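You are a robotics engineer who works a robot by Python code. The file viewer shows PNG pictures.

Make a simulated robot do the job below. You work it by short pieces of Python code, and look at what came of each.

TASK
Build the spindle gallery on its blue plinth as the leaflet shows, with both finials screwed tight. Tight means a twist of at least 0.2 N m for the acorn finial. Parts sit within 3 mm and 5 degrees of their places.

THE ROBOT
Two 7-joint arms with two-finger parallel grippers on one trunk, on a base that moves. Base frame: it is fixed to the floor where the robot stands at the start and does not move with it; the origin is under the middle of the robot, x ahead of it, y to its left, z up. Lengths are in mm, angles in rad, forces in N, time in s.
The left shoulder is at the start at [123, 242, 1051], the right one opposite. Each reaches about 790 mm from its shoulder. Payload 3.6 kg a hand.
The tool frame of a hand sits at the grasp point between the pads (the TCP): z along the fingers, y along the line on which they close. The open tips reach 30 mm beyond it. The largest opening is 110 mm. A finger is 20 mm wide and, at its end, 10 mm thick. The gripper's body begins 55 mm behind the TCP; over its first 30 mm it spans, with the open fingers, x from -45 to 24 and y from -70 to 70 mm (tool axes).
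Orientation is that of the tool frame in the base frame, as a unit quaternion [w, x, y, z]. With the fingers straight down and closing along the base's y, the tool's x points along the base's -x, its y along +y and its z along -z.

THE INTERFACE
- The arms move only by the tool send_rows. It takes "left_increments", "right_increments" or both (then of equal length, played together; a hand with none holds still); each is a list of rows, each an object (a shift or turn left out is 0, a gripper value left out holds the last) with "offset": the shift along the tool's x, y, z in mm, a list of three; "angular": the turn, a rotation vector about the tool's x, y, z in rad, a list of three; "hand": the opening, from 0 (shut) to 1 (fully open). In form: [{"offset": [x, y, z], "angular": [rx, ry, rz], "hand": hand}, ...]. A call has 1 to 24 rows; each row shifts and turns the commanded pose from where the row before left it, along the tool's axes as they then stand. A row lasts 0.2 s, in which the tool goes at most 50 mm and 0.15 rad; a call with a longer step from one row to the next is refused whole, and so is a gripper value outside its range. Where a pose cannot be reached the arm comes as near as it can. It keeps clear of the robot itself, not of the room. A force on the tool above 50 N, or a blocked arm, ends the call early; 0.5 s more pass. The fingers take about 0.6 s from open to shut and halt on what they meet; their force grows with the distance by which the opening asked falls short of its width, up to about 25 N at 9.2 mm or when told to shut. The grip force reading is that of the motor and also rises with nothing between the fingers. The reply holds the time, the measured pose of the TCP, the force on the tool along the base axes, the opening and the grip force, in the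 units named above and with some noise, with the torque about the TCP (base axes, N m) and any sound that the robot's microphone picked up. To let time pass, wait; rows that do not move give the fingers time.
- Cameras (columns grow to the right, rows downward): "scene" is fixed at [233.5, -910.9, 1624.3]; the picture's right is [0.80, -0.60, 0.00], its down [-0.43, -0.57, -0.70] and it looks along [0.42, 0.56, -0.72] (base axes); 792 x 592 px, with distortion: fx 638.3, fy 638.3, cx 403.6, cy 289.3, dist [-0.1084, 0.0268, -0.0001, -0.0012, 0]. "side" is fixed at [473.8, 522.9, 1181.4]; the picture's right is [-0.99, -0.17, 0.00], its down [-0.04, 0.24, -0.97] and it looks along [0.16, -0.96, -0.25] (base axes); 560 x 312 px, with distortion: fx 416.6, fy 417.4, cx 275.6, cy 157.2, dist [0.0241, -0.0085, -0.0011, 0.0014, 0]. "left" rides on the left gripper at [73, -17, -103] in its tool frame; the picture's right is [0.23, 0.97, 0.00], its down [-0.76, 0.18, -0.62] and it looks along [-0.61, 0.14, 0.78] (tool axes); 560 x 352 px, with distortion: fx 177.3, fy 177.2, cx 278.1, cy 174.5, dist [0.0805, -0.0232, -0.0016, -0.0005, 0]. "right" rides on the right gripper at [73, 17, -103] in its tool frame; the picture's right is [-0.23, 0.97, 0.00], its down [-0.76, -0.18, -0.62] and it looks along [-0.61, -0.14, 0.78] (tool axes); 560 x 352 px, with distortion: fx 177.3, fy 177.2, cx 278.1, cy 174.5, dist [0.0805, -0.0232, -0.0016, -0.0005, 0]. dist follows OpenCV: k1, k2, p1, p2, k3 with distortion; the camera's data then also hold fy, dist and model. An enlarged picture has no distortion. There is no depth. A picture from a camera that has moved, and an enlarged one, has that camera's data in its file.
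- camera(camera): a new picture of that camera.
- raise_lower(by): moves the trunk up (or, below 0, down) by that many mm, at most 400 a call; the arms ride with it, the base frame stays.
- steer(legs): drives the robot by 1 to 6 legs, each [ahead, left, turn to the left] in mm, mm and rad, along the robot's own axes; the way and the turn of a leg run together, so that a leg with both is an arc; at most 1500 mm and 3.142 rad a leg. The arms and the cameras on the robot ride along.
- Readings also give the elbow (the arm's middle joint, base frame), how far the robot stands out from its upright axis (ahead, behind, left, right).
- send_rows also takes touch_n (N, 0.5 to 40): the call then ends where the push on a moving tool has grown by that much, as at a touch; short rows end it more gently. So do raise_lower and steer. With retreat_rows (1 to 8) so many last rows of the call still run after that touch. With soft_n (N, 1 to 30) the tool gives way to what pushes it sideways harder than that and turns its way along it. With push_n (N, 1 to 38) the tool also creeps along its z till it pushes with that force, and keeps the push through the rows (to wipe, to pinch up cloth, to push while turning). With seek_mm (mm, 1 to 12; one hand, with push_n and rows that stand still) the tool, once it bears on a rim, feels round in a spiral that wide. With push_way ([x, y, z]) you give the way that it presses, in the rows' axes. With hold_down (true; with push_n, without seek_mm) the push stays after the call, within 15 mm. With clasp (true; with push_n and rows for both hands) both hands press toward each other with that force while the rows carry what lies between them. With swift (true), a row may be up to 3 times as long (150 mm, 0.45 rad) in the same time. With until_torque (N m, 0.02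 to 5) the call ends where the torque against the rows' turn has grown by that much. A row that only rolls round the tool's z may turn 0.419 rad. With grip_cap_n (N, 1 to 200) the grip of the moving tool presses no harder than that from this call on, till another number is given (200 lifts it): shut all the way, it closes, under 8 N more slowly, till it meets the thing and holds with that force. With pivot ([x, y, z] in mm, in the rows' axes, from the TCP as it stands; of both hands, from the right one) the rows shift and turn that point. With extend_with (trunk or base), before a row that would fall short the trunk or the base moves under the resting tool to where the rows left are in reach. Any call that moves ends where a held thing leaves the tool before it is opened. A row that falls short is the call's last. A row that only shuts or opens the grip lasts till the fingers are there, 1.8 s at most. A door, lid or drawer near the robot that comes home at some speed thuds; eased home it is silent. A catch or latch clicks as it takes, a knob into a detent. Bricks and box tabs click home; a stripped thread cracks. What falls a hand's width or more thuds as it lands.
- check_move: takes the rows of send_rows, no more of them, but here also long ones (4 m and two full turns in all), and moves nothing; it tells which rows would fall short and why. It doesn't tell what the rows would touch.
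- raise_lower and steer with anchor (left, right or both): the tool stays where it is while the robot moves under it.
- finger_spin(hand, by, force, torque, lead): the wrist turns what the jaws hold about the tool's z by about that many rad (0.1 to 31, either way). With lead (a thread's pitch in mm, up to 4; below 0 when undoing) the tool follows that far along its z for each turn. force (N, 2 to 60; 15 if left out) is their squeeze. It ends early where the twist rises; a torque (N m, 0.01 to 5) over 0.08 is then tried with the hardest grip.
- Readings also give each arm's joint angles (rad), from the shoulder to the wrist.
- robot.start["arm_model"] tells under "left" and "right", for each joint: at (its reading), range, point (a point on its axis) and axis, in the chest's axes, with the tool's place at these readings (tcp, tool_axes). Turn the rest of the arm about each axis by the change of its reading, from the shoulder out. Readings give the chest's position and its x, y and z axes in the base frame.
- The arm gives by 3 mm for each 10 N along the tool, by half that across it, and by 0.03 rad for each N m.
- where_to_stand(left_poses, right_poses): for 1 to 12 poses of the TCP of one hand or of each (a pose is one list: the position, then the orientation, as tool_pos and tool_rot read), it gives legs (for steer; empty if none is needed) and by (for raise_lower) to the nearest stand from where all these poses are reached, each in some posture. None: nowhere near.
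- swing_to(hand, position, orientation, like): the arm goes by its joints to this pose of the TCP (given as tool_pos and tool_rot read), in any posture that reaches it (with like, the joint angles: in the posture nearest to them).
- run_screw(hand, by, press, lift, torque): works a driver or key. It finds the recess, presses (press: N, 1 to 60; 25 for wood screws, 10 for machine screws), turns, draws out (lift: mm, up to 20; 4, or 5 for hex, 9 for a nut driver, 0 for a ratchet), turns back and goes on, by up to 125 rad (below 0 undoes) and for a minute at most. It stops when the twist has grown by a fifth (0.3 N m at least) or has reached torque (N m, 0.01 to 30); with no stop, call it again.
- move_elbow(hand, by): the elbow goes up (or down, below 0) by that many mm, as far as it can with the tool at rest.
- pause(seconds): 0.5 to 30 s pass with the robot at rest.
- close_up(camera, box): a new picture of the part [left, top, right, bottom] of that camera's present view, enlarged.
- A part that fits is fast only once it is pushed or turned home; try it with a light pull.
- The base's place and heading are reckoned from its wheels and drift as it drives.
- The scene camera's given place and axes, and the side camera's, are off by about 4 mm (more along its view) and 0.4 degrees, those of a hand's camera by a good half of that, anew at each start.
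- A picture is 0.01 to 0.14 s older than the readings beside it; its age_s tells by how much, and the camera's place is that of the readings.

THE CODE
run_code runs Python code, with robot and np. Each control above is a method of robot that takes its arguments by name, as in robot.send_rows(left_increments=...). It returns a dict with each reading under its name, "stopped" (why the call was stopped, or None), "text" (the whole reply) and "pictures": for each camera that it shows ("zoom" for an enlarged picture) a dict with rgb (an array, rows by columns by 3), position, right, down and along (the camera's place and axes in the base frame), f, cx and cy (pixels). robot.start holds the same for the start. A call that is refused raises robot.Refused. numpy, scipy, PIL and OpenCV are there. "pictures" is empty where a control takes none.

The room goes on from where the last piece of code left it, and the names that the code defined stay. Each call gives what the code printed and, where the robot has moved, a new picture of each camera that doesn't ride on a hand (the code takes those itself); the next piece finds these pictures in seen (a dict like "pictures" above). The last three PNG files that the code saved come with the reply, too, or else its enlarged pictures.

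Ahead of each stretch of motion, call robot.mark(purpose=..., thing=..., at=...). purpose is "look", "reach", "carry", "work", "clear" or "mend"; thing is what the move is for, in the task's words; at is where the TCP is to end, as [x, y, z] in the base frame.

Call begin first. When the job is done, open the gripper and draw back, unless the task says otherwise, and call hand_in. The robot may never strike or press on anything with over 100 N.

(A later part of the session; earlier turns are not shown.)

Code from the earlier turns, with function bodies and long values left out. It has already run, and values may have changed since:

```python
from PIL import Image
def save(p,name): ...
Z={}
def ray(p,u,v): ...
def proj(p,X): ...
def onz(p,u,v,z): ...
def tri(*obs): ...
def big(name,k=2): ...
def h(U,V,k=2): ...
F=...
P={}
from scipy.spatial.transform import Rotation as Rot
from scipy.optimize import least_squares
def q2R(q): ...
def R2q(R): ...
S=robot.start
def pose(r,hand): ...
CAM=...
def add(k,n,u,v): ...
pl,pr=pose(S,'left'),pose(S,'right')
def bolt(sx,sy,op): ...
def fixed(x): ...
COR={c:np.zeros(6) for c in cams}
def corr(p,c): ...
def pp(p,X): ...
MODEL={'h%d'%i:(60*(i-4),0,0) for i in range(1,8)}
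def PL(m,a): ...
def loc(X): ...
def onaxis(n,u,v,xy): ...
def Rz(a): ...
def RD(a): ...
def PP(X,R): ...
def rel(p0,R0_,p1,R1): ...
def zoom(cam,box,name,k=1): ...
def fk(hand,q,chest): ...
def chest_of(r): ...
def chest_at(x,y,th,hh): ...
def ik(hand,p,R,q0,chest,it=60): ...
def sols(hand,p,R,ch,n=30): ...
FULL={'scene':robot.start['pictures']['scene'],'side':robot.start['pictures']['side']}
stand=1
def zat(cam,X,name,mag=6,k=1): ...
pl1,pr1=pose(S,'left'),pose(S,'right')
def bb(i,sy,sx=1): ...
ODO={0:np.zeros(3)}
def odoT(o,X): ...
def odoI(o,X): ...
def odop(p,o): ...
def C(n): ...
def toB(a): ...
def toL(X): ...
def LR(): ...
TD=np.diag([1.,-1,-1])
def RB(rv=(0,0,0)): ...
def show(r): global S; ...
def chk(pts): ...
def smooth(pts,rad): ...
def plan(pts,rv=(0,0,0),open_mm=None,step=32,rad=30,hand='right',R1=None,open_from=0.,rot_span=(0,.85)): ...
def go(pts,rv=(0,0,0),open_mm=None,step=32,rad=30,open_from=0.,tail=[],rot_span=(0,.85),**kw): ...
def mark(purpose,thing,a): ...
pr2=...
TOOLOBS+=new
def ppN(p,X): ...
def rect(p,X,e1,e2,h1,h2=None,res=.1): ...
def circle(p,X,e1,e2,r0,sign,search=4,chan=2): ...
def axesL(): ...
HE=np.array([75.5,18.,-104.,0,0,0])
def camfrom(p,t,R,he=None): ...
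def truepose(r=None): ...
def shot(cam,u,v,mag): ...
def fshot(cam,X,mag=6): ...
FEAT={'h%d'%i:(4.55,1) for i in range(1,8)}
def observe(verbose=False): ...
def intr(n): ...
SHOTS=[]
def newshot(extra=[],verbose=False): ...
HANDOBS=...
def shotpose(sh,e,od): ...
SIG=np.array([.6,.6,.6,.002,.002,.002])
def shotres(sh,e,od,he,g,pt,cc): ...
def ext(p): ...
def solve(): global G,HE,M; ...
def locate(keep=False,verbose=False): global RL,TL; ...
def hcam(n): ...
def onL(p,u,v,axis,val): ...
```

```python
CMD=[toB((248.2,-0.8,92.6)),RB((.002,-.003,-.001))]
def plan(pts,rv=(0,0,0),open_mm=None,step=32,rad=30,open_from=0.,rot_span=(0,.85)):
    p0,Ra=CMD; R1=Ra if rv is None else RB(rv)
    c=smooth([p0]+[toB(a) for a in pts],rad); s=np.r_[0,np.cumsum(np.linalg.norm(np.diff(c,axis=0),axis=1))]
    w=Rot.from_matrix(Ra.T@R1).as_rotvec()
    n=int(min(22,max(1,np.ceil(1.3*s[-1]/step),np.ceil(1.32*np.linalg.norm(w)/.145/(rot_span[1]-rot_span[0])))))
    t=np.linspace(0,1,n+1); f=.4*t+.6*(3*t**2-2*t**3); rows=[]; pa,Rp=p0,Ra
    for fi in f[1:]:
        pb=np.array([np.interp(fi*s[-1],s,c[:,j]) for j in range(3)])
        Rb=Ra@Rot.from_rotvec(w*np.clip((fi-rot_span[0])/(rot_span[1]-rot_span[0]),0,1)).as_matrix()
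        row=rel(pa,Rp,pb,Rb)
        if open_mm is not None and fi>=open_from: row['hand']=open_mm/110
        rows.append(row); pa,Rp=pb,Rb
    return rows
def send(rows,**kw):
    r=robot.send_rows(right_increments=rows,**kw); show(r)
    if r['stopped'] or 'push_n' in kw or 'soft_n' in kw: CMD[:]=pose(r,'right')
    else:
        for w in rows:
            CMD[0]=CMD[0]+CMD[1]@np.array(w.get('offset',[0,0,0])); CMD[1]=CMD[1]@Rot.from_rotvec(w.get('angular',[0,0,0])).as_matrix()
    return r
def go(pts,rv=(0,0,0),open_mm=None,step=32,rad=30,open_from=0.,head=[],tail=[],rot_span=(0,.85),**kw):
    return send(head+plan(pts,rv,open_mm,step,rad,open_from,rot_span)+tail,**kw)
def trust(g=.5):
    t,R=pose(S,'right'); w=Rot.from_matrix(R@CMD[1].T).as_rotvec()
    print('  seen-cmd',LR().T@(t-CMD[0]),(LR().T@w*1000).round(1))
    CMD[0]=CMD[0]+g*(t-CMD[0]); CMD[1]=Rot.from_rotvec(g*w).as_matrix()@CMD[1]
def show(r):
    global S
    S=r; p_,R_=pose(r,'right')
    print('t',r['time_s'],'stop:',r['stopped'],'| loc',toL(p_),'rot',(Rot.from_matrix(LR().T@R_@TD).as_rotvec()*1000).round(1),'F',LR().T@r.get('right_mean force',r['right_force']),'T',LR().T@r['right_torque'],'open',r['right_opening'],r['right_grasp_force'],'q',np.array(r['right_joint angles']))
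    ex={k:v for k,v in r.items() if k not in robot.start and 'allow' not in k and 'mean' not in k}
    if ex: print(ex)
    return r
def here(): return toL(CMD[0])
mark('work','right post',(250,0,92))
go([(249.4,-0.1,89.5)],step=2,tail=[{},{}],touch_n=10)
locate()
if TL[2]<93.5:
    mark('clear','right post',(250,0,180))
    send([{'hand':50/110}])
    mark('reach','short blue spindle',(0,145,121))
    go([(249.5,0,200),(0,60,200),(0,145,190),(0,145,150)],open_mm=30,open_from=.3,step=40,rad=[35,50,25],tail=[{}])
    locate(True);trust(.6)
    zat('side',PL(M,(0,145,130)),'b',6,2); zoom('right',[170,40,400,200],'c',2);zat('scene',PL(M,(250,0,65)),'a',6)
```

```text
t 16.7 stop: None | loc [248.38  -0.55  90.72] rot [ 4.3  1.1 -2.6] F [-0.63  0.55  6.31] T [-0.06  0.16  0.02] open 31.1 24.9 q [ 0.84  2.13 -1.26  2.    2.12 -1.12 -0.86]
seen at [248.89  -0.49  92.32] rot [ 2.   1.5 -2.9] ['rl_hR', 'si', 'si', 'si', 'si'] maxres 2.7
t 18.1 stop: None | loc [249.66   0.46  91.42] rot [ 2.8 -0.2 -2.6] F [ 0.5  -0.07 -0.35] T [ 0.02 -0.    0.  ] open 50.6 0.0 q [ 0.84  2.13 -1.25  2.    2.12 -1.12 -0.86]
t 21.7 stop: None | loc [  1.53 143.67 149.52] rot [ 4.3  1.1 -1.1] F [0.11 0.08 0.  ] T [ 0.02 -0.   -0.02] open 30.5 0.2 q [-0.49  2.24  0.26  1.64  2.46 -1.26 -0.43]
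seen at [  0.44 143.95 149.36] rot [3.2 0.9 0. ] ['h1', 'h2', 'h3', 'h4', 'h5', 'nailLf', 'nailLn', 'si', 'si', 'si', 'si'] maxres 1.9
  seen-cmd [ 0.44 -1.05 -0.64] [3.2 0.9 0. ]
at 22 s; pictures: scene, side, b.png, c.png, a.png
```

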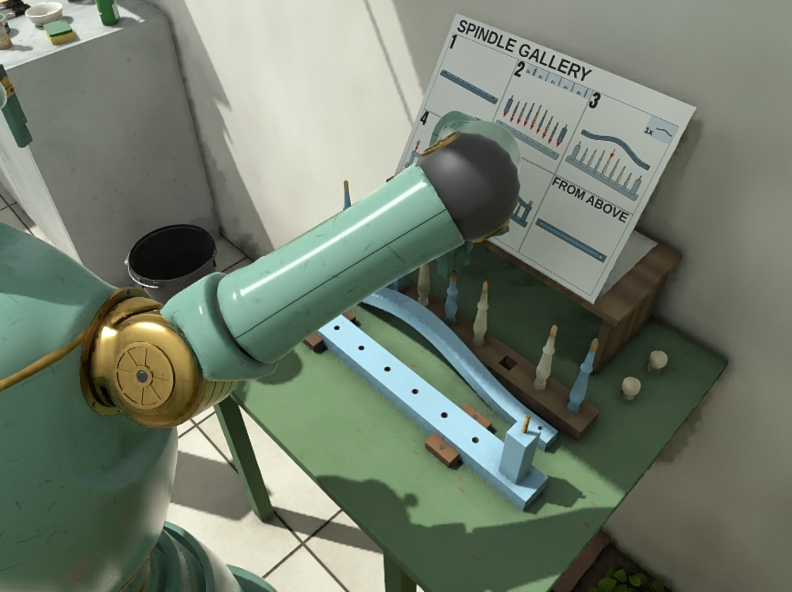

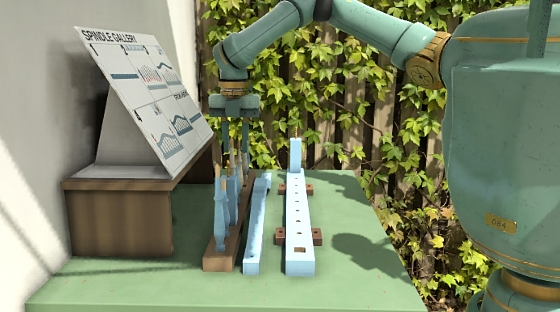

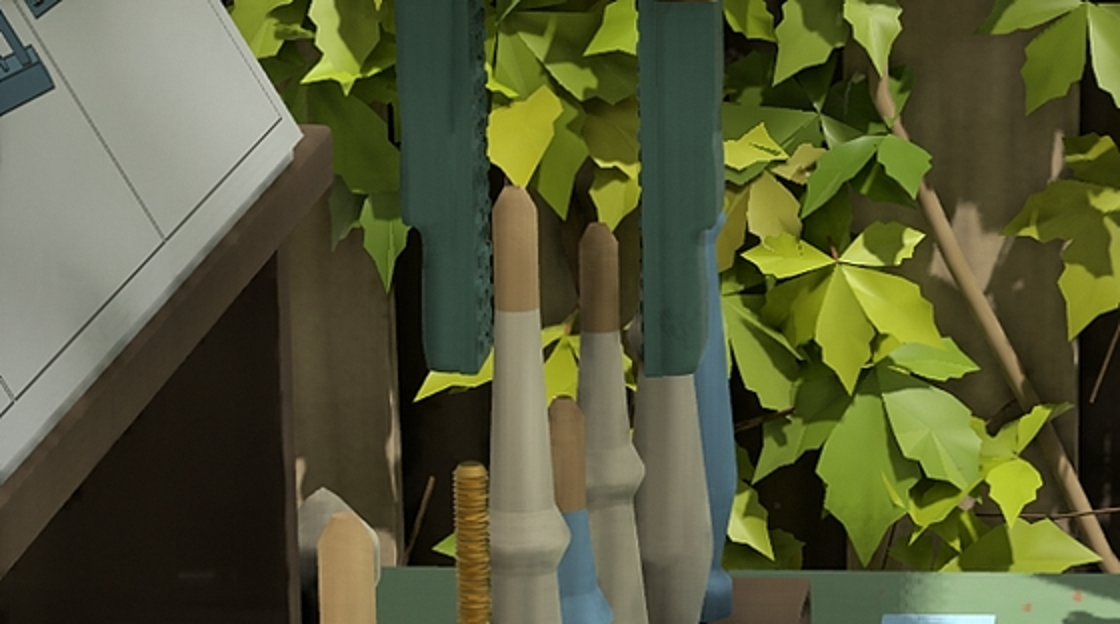

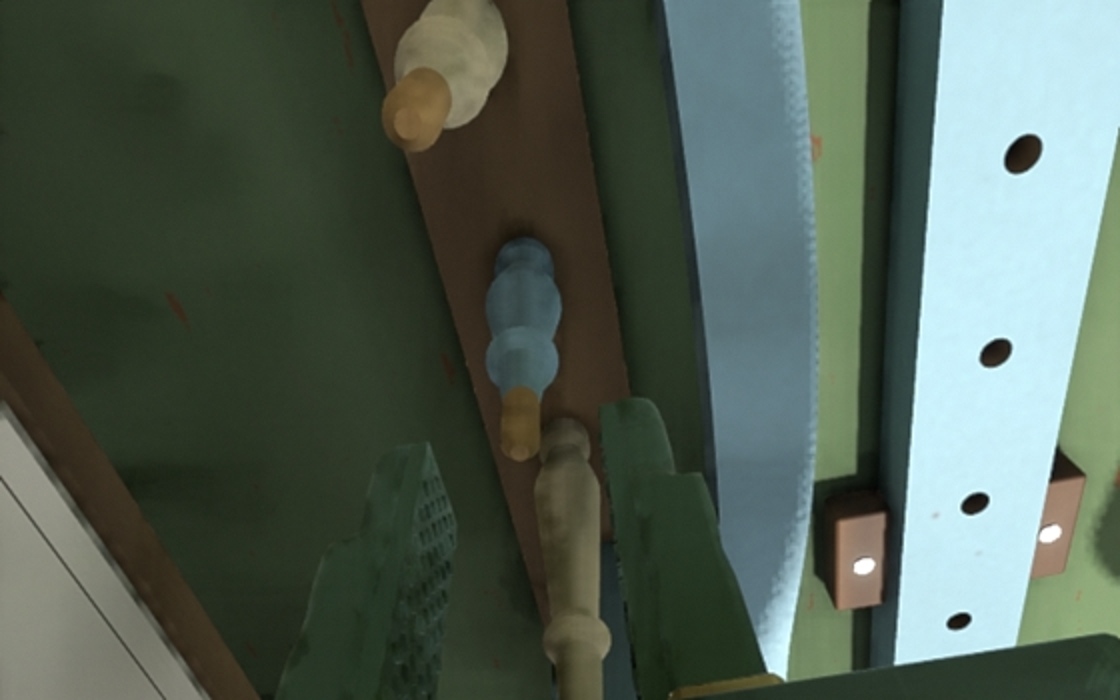

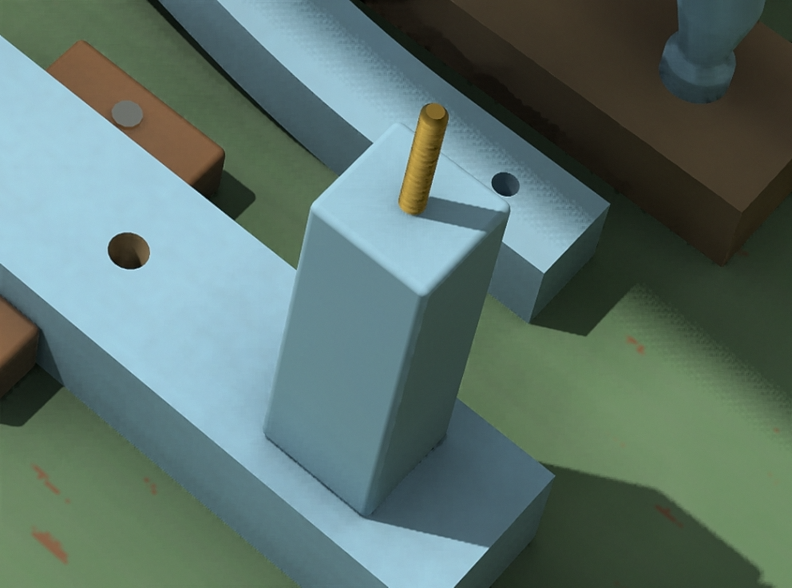

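```python
e=axesL(); print('h7',circle(C('a'),P['h7'],e[0],e[1],5.08,1),'stud',onL(C('a'),434,111,2,136))
go([(0,145,121)],step=20,tail=[{'hand':0},{}])
locate();trust(.3)
BASE=RL.T@(np.array([0,145,-4])-TL); print('base in tool',BASE)
zoom('right',[220,60,340,135],'c0',0)
if 5<S['right_opening']<10:
    mark('carry','short blue spindle',(180,0,125))
    go([(0,145,212),(30,70,212),(180,0,190),(180,0,152)],step=32,rad=[22,30,25],tail=[{}])
    locate(True);trust(.6); print('base',TL+RL@BASE)
    zat('scene',PL(M,(180,0,25)),'a',6); zat('side',PL(M,(180,0,45)),'b',6,2); zoom('right',[220,60,340,135],'c',0)
    Image.fromarray(np.hstack([Z['c0']['rgb'],Z['c']['rgb']])).save('c.png')
```

```text
h7 (array([-0.17,  0.04]), np.float64(5.167854446824295), 0.015398508795308569, 0.8650769806011097) stud [249.52  -0.25 136.  ]
t 23.4 stop: None | loc [  0.52 144.34 119.62] rot [ 2.8 -0.2  0.2] F [-0.01 -0.24  0.36] T [ 0.    0.03 -0.01] open 6.4 24.7 q [-0.57  2.24  0.27  1.64  2.41 -1.19 -0.44]
seen at [  0.14 144.94 120.9 ] rot [ 2.8 -0.6  0.7] ['h2', 'h3', 'h4', 'nailLf', 'nailLn', 'si', 'si', 'si', 'si', 'sc'] maxres 2.1
  seen-cmd [ 0.14 -0.06 -0.1 ] [ 2.8 -0.6  0.7]
base in tool [ -0.21   0.28 124.9 ]
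t 26.9 stop: None | loc [179.19   1.18 152.72] rot [-3.  -2.6  0.2] F [-0.02 -0.1  -0.2 ] T [-0.02  0.01  0.02] open 6.6 24.9 q [ 0.75  2.17 -0.94  2.14  2.24 -1.29 -0.6 ]
seen at [179.52   1.2  151.89] rot [-3.4 -3.   1. ] ['nailRf', 'nailRn', 'rl_hR', 'si', 'si', 'si', 'si'] maxres 1.4
  seen-cmd [-0.48  1.2  -0.11] [-3.4 -3.   1. ]
base [179.69   0.49  26.99]
at 27 s; pictures: scene, side, a.png, b.png, c.png
```

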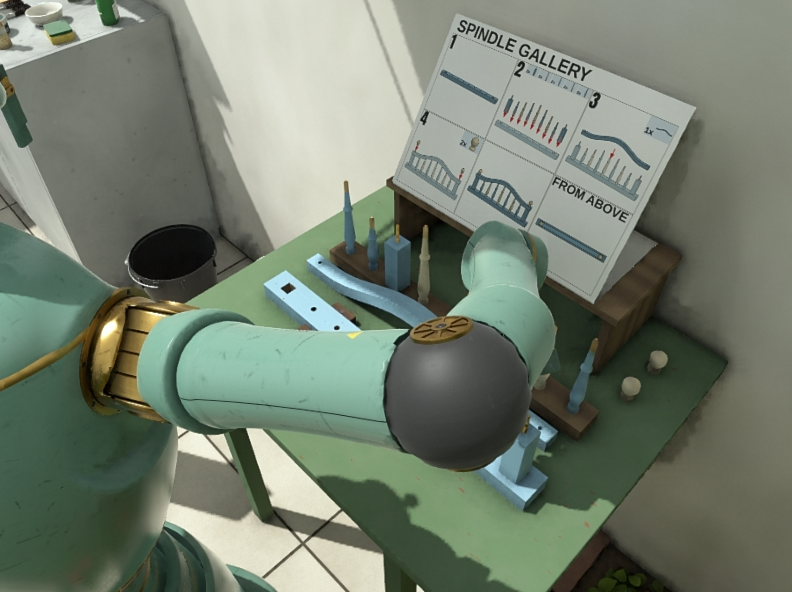

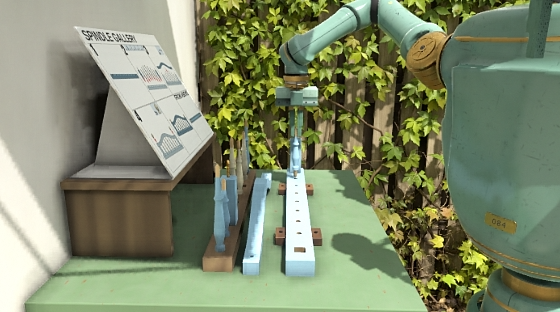

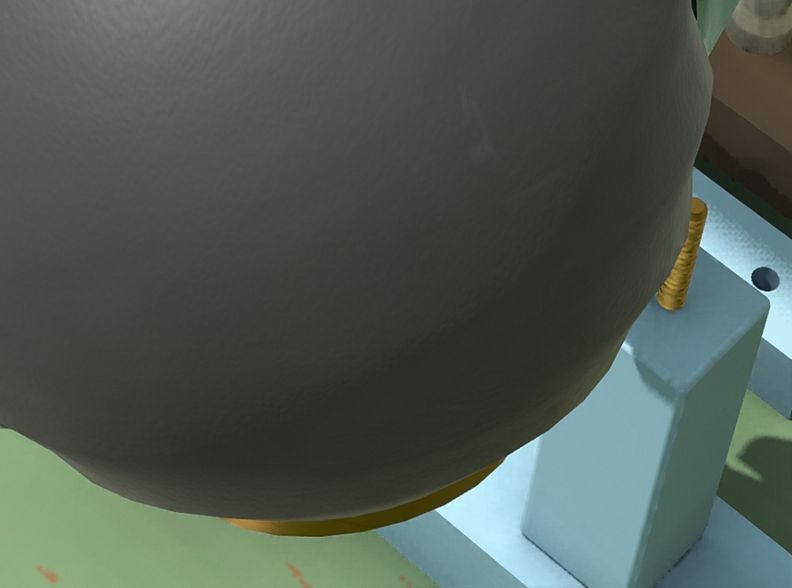

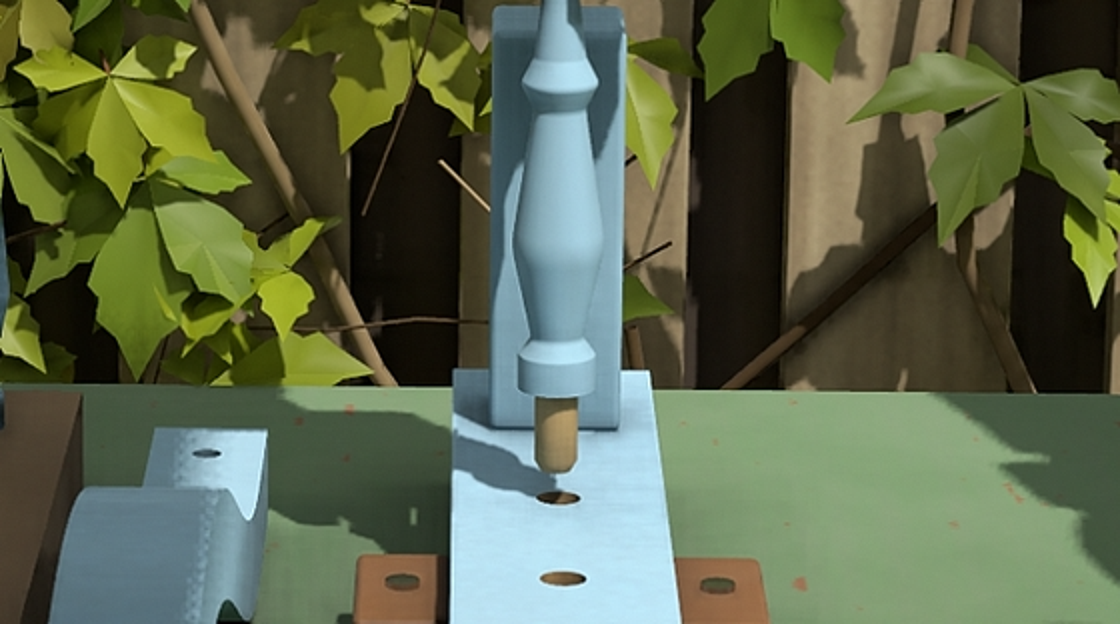

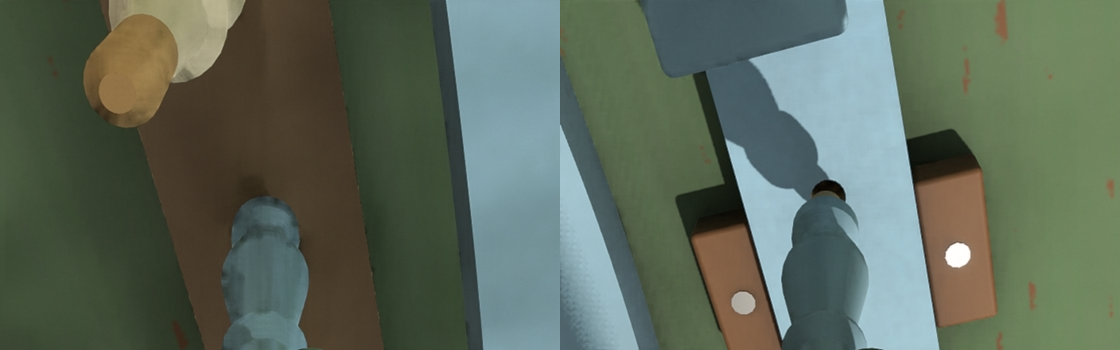

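```python
def insert(u,over=2.2,touch=9):
    tgt=np.array([u,0,0])-TD@BASE; z0=here()[2]
    go([(tgt[0],tgt[1],z0-4),(tgt[0],tgt[1],tgt[2]-over)],step=7,rad=2,touch_n=touch,tail=[{},{}])
    locate(); b=TL+RL@BASE; print('base',b); return b
b=insert(180)
zat('side',PL(M,(180,0,45)),'b',6,2)
```

```text
t 28.8 stop: None | loc [180.62  -1.28 124.72] rot [-0.2 -2.8  0.2] F [-0.06 -0.69  4.49] T [ 0.02 -0.05 -0.01] open 6.6 24.6 q [ 0.74  2.13 -1.    2.14  2.15 -1.22 -0.59]
seen at [180.32   0.05 124.85] rot [-1.7 -1.9  0.9] ['nailRf', 'nailRn', 'rl_hR', 'si', 'si', 'si', 'si'] maxres 2.1
base [180.35  -0.45  -0.05]
at 29 s; pictures: scene, side, b.png
```

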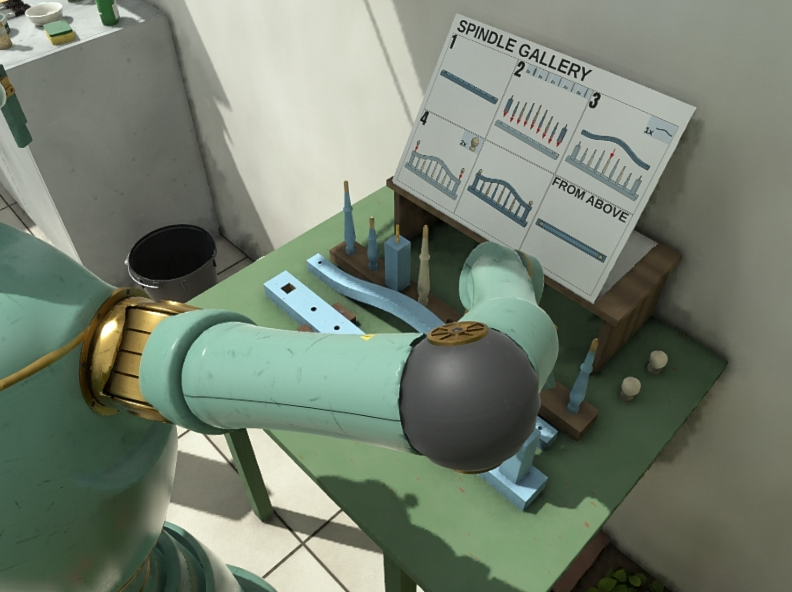

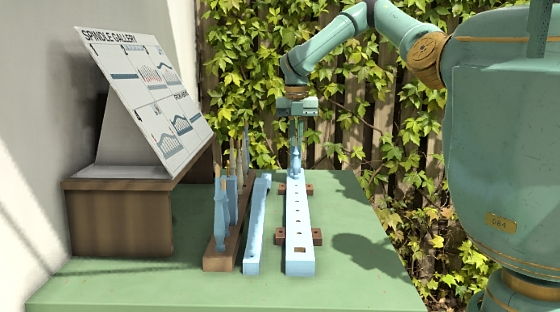

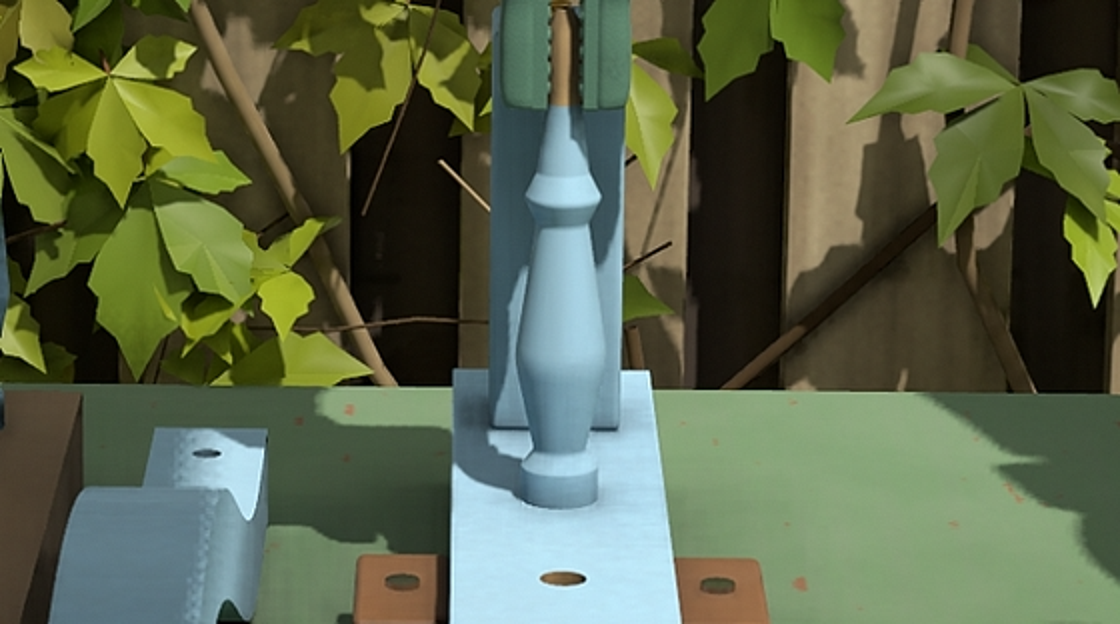

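```python
def railtop(u): 
    d=min(abs(u+17.3),224); return -6+60*np.cos(np.pi*d/448)**2
def fetch(prev,name,us,tip,zc,via=[],op=26):
    p=here(); mark('clear',prev,(p[0],p[1],zc)); send([{'hand':op/110}])
    zg=tip+7.8; mark('reach',name,(us,145,zg))
    r=go([(p[0],p[1],zc)]+via+[(us,145,zc),(us,145,zg)],step=32,rad=22,open_mm=26,open_from=.4,tail=[{}])
    if r['stopped']: return False
    return grip(us)
def grip(us):
    global BASE
    locate();trust(.4)
    if abs(TL[0]-us)>2.5 or abs(TL[1]-145)>2: return False
    send([{'hand':0},{}]); locate()
    BASE=RL.T@(np.array([us,145,-4])-TL); print('base in tool',BASE); BASE[1]=.15
    zoom('right',[220,45,340,120],'c0',0)
    return 5<S['right_opening']<10
def carry(name,us,ud,via=None):
    L=BASE[2]; p=here(); mark('carry',name,(ud,0,L))
    via=[] if via is None else via
    um=[us+(ud-us)*k for k in(.2,.4,.65)] if not via else np.linspace(via[0][0],via[-1][0],9)
    zc=L+19+max(max(railtop(u) for u in um),10)+17
    r=go([(p[0],p[1],zc)]+[(a,b,zc) for a,b in via]+[(ud-BASE[0],.15,zc),(ud-BASE[0],.15,L+26)],step=30,rad=20,tail=[{}])
    locate();trust(.6); b=TL+RL@BASE; print('base',b)
    zat('side',PL(M,(ud,0,35)),'b',6,2); zoom('right',[220,45,340,120],'c',0)
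    Image.fromarray(np.hstack([Z['c0']['rgb'],Z['c']['rgb']])).save('c.png')
if fetch('short blue spindle','medium cream spindle',186,134,188): carry('medium cream spindle',186,120)
```

```text
t 30.2 stop: None | loc [180.56   0.86 124.62] rot [-3.  -2.6  0.2] F [-0.18  0.07  0.46] T [ 0.01 -0.02 -0.01] open 25.7 0.0 q [ 0.73  2.12 -0.99  2.14  2.15 -1.23 -0.59]
t 32.8 stop: None | loc [187.14 144.22 141.32] rot [3.  2.6 0.2] F [0.59 0.51 0.  ] T [-0.   -0.01 -0.02] open 25.7 0.1 q [ 0.16  1.77 -0.19  1.52  2.28 -1.65 -0.62]
seen at [186.96 144.93 141.78] rot [1.8 1.2 2.6] ['h5', 'h6', 'nailRf', 'rl_hR', 'si', 'si', 'si', 'si'] maxres 1.2
  seen-cmd [ 0.96 -0.07 -0.02] [1.8 1.2 2.6]
t 33.5 stop: None | loc [187.58 144.45 141.52] rot [3.  2.6 0.2] F [-0.01 -0.03  0.22] T [0.   0.   0.04] open 6.7 24.8 q [ 0.16  1.77 -0.19  1.52  2.28 -1.65 -0.62]
seen at [187.45 145.08 142.  ] rot [1.6 1.1 2.6] ['h5', 'h6', 'nailRf', 'rl_hR', 'si', 'si', 'si', 'si'] maxres 1.2
base in tool [ -1.28   0.3  146.  ]
t 36.2 stop: None | loc [120.05  -0.72 171.42] rot [3.  2.6 0.2] F [ 0.92 -0.55 -0.1 ] T [ 0.01 -0.03  0.  ] open 6.9 24.7 q [ 0.63  2.13 -0.68  2.22  2.28 -1.37 -0.37]
seen at [120.45  -0.01 172.31] rot [2.1 2.  1.6] ['nailRf', 'nailRn', 'rl_hR', 'si', 'si', 'si', 'si'] maxres 1.5
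  seen-cmd [-0.83 -0.16  0.31] [2.1 2.  1.6]
base [118.88   0.14  26.31]
at 36 s; pictures: scene, side, b.png, c.png
```

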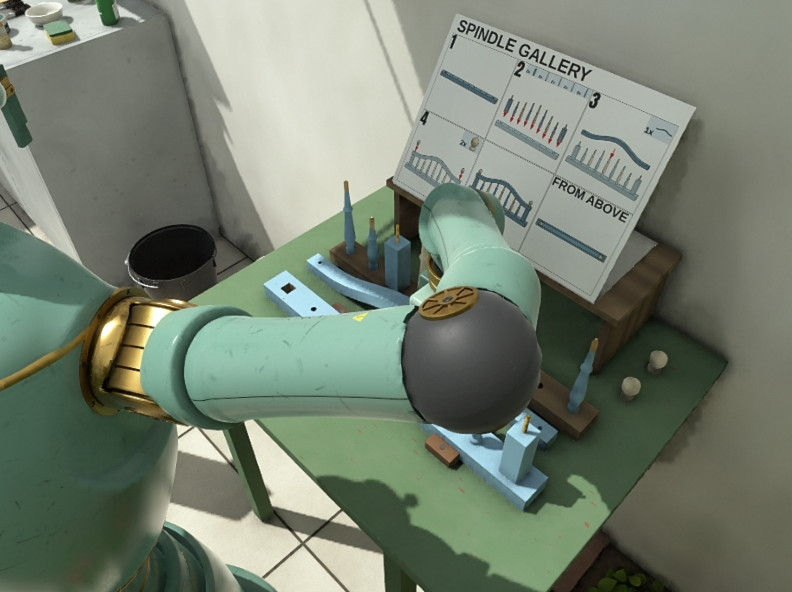

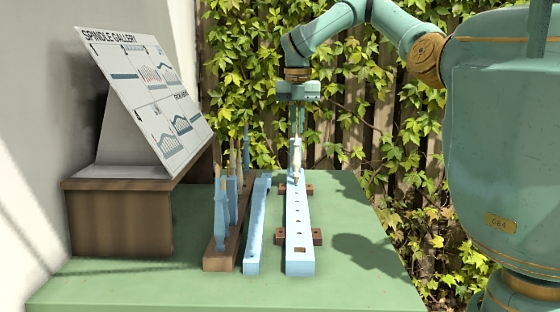

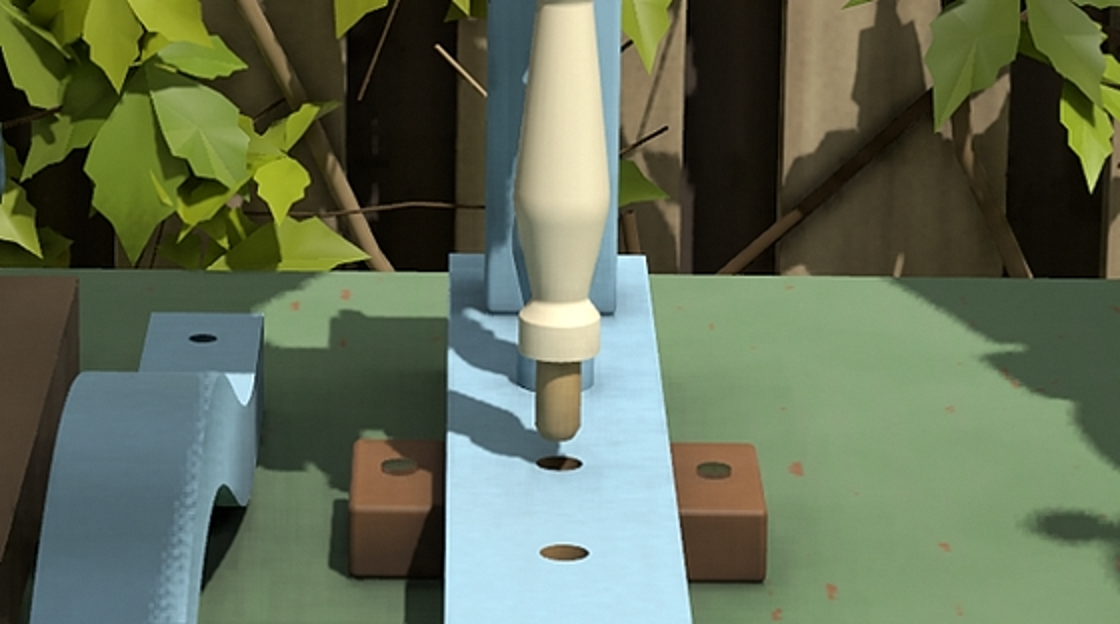

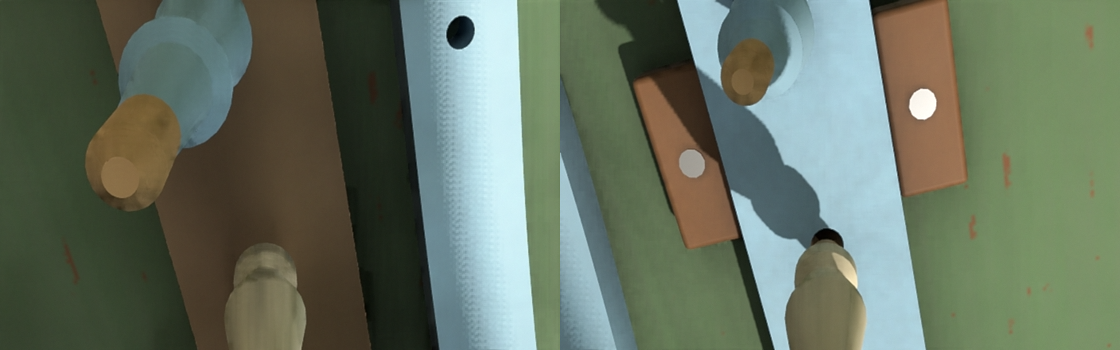

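```python
b=insert(120)
if abs(b[2])<.8 and fetch('medium cream spindle','tall blue spindle',248,157,210): carry('tall blue spindle',248,60)
```

```text
t 38.0 stop: None | loc [122.5   -0.6  145.52] rot [ 2.8 -0.2  0.2] F [-0.42 -0.7   4.27] T [-0.08 -0.05  0.  ] open 6.4 25.0 q [ 0.64  2.07 -0.75  2.23  2.18 -1.33 -0.35]
seen at [121.97  -0.1  145.92] rot [2.4 0.8 1.7] ['nailRf', 'nailRn', 'rl_hR', 'si', 'si', 'si', 'si'] maxres 1.0
base [120.57   0.1   -0.08]
t 39.1 stop: None | loc [122.78  -0.75 145.52] rot [1.5 1.3 0.2] F [-0.24  0.35  0.32] T [-0.02 -0.03  0.02] open 25.6 0.1 q [ 0.64  2.07 -0.75  2.23  2.18 -1.33 -0.35]
t 42.1 stop: None | loc [249.04 145.68 165.12] rot [1.5 1.3 0.2] F [0.64 0.2  0.3 ] T [ 0.02 -0.    0.02] open 25.6 0.1 q [ 0.39  1.8  -0.41  1.38  2.36 -1.71 -0.79]
seen at [248.39 146.48 165.94] rot [-0.3  0.1  2.5] ['h5', 'nailRf', 'rl_hR', 'si', 'si', 'si', 'si'] maxres 1.4
  seen-cmd [0.39 1.48 1.14] [-0.3  0.1  2.5]
t 42.8 stop: None | loc [249.01 146.09 164.72] rot [-1.5 -1.3  1.8] F [-0.06 -0.14 -0.1 ] T [-0.04  0.01 -0.02] open 6.7 25.1 q [ 0.38  1.8  -0.41  1.37  2.36 -1.72 -0.79]
seen at [248.18 146.76 165.66] rot [-1.3 -0.9  2.6] ['h5', 'nailRf', 'rl_hR', 'si', 'si', 'si', 'si'] maxres 1.6
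base in tool [ -0.33   1.54 169.67]
t 46.0 stop: None | loc [ 60.2   -0.08 195.32] rot [0.  0.  1.8] F [ 0.2  -0.03 -0.8 ] T [-0.01 -0.02  0.  ] open 6.7 25.2 q [ 0.41  2.08 -0.32  2.24  2.36 -1.46 -0.14]
seen at [ 59.9   -0.12 195.76] rot [-0.3  1.   3.1] ['nailLn', 'nailRf', 'si', 'si', 'si', 'si'] maxres 0.7
  seen-cmd [-0.43 -0.27  0.09] [-0.3  1.   3.1]
base [59.41 -0.33 26.09]
at 46 s; pictures: scene, side, b.png, c.png
```

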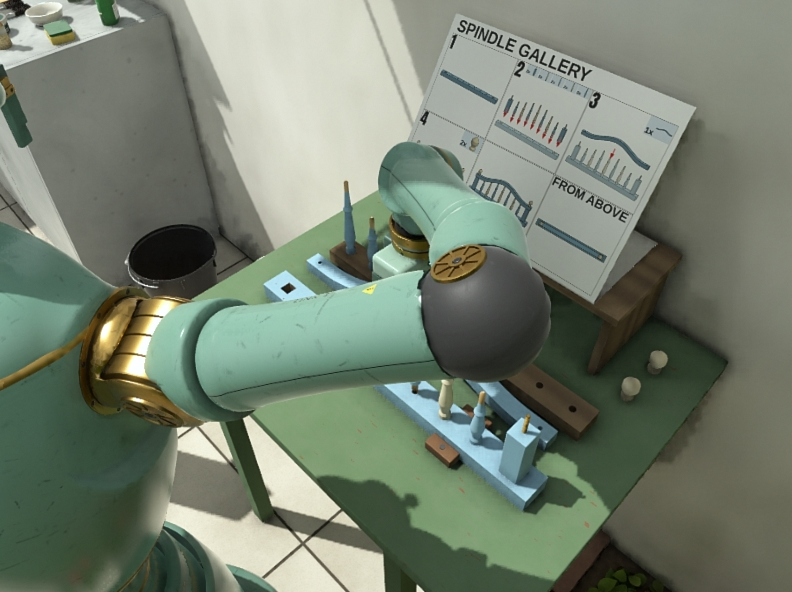

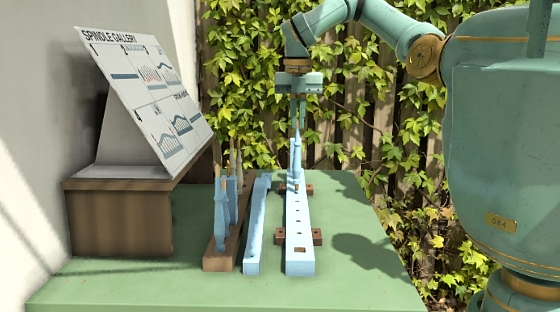

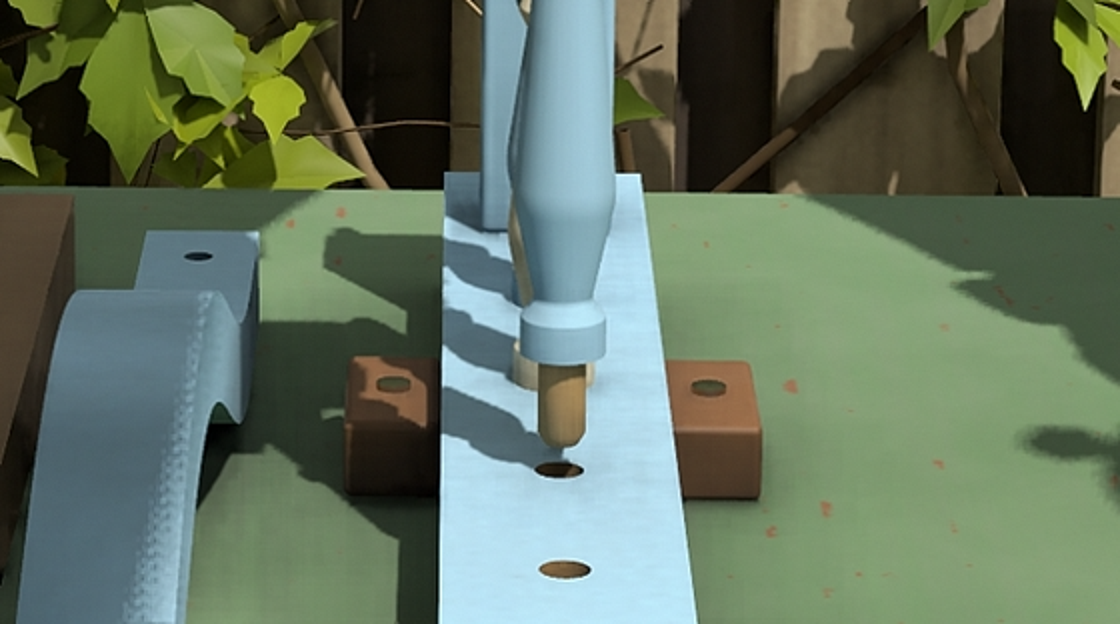

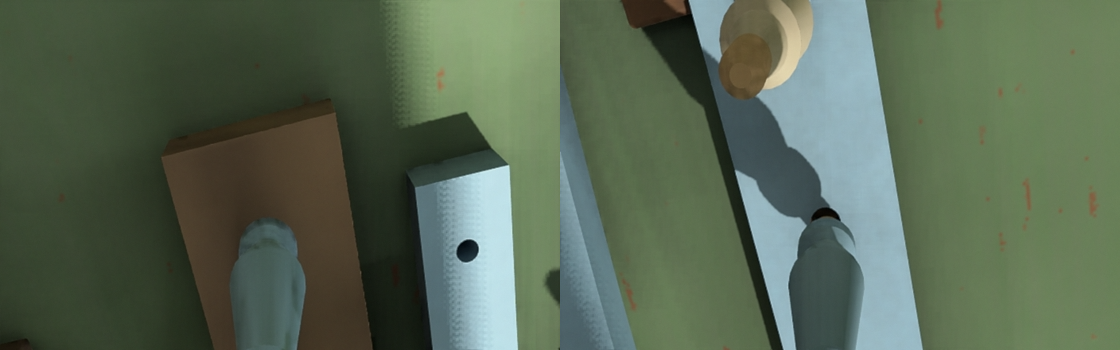

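```python
CMD[0]=CMD[0]+LR()@[.3,0,0]
b=insert(60)
if abs(b[2])<.8 and fetch('tall blue spindle','tallest cream spindle',-62,167.2,222): carry('tallest cream spindle',-62,0)
```

```text
t 47.8 stop: None | loc [ 60.79  -1.49 169.12] rot [ 1.3 -1.5  3.1] F [-0.13  0.28  5.41] T [ 0.01  0.01 -0.02] open 6.7 25.3 q [ 0.38  2.03 -0.36  2.26  2.26 -1.41 -0.12]
seen at [ 60.53  -0.25 169.49] rot [0.9 0.1 2.7] ['nailLn', 'nailRf', 'si', 'si', 'si', 'si'] maxres 2.0
base [60.18 -0.25 -0.18]
t 49.2 stop: None | loc [ 60.65  -1.06 168.92] rot [0.  0.  3.1] F [ 0.09 -0.14  0.52] T [-0.01  0.02  0.  ] open 25.9 0.1 q [ 0.37  2.03 -0.35  2.26  2.26 -1.41 -0.12]
t 52.1 stop: None | loc [-60.83 144.41 175.72] rot [-1.5 -1.3 -8.2] F [ 0.04  0.9  -0.3 ] T [-0.01  0.02  0.02] open 25.9 0.1 q [-0.65  2.28  0.56  1.58  2.47 -1.44 -0.23]
seen at [-61.29 144.45 174.98] rot [-2.4  0.2 -5.4] ['h1', 'h2', 'h3', 'nailLf', 'nailLn', 'si', 'si', 'si', 'si'] maxres 1.4
  seen-cmd [ 0.71 -0.55 -0.02] [-2.4  0.2 -5.4]
t 52.9 stop: None | loc [-61.11 143.95 173.62] rot [-1.5 -1.3 -8.2] F [-0.22  0.01  0.13] T [-0.01  0.    0.02] open 6.8 25.2 q [-0.65  2.27  0.56  1.58  2.47 -1.44 -0.23]
seen at [-60.81 144.08 174.49] rot [-2.5  0.2 -5. ] ['h1', 'h2', 'h3', 'nailLf', 'nailLn', 'rl_hL', 'si', 'si', 'si', 'si'] maxres 1.6
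base in tool [ -1.16  -1.35 178.49]
t 56.0 stop: None | loc [  2.2    0.07 204.82] rot [-2.8  0.2 -8.2] F [-0.07  0.21  0.2 ] T [0.01 0.02 0.03] open 6.8 25.5 q [-0.03  1.87  0.3   2.23  2.4  -1.76  0.24]
seen at [  2.17   0.39 205.19] rot [-4.  -0.1 -8.3] ['nailLn', 'si', 'si', 'si', 'si', 'sc', 'sc'] maxres 0.8
  seen-cmd [1.01 0.24 0.7 ] [-4.  -0.1 -8.3]
base [ 1.01 -0.45 26.7 ]
at 56 s; pictures: scene, side, b.png, c.png
```

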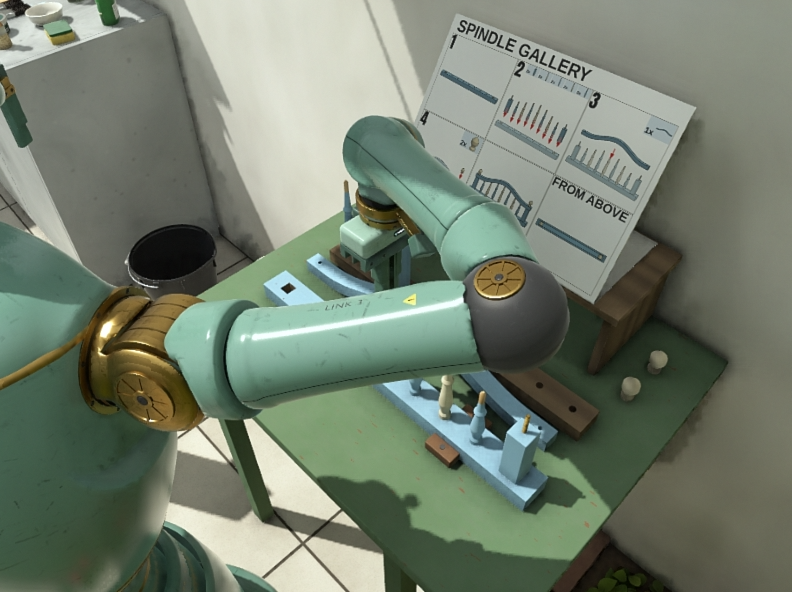

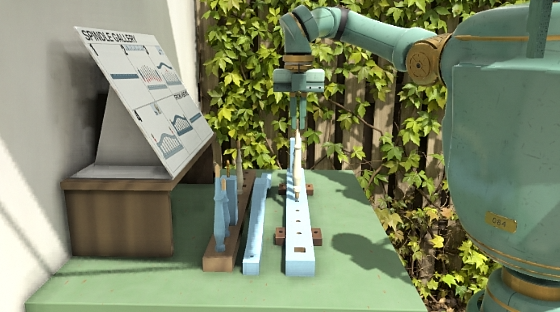

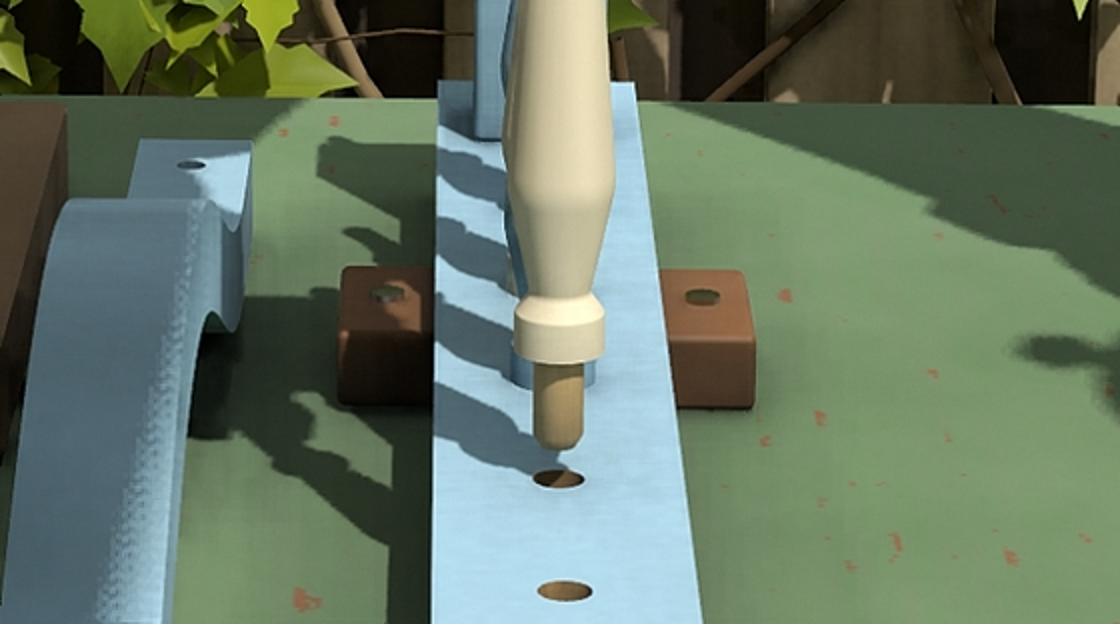

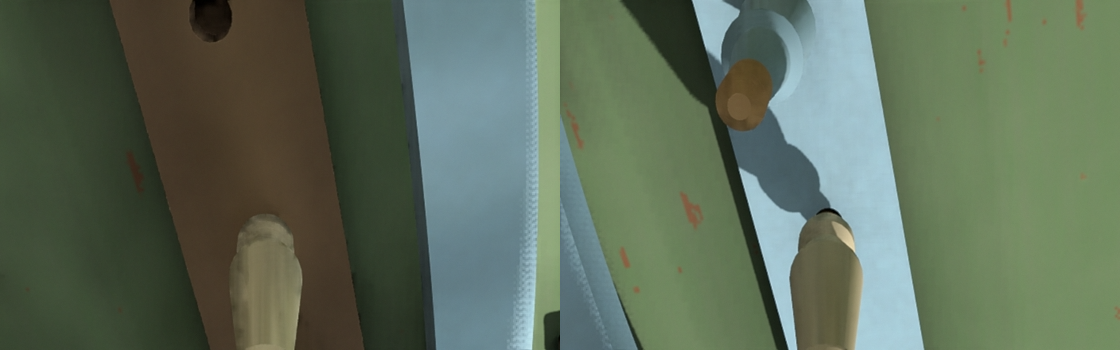

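```python
CMD[0]=CMD[0]+LR()@[.3,0,0]; BASE[1]=-.2
b=insert(0)
ch=chest_of(S)
def swingpath(qa,qb):
    for t in np.linspace(0,1,9):
        p,R,pts,_=fk('right',qa+(qb-qa)*t,ch); print('  ',toL(p).round(),(LR().T@R[:,2]).round(2),'elbow',toL(pts[3]).round())
qa,e,_=ik('right',toB((-20,0,250)),RB(),S['right_joint angles'],ch)
qb,e2,_=ik('right',toB((-235,120,250)),RB(),[2.2,.65,-1.9,1.3,2.45,-1.8,.2],ch); print(qa,e,qb,e2); swingpath(qa,qb)
chk([(0,0,230),(-248,145,215),(-248,145,165)])
zat('side',PL(M,(0,0,35)),'b',6,2)
```

```text
t 57.8 stop: None | loc [ -0.58   0.41 177.72] rot [ 1.3 -1.5  4.6] F [0.55 0.13 6.72] T [-0.08 -0.07  0.01] open 6.8 24.7 q [-0.11  1.85  0.3   2.25  2.29 -1.68  0.22]
seen at [ -0.03   0.3  178.43] rot [ 0.3 -1.7  4.4] ['nailLf', 'nailLn', 'si', 'si', 'si', 'si', 'sc', 'sc'] maxres 1.2
base [-0.88  0.55 -0.06]
[-0.05  2.03  0.39  2.16  2.55 -1.73  0.2 ] 4.83833174526801e-08 [ 2.14  0.55 -1.89  1.24  2.55 -1.93  0.24] 7.810924038638561e-05
   [-20.  -0. 250.] [-0. -0. -1.] elbow [ 243. -117.  466.]
   [ 18.  31. 241.] [-0.17 -0.04 -0.98] elbow [ 283. -134.  416.]
   [ 28.  52. 214.] [-0.34 -0.1  -0.94] elbow [ 295. -132.  358.]
   [  3.  67. 183.] [-0.45 -0.18 -0.87] elbow [ 280. -111.  306.]
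   [-50.  77. 161.] [-0.5  -0.28 -0.82] elbow [242. -77. 275.]
   [-115.   81.  155.] [-0.45 -0.35 -0.82] elbow [188. -39. 273.]
   [-174.   85.  167.] [-0.33 -0.35 -0.88] elbow [128. -10. 302.]
   [-216.   96.  196.] [-0.17 -0.23 -0.96] elbow [ 70.   1. 356.]
   [-235.  120.  250.] [-0. -0. -1.] elbow [ 22. -13. 427.]
right hand would fall short: row 2, 3 (row 2: joint 1, 2 at its end (1 is at the shoulder); short by 19.0 mm and 0.0 rad; another posture of the arm reaches the last pose; with extend_with the robot looks for a place from which the rows are in reach)
at 58 s; pictures: scene, side, b.png
```

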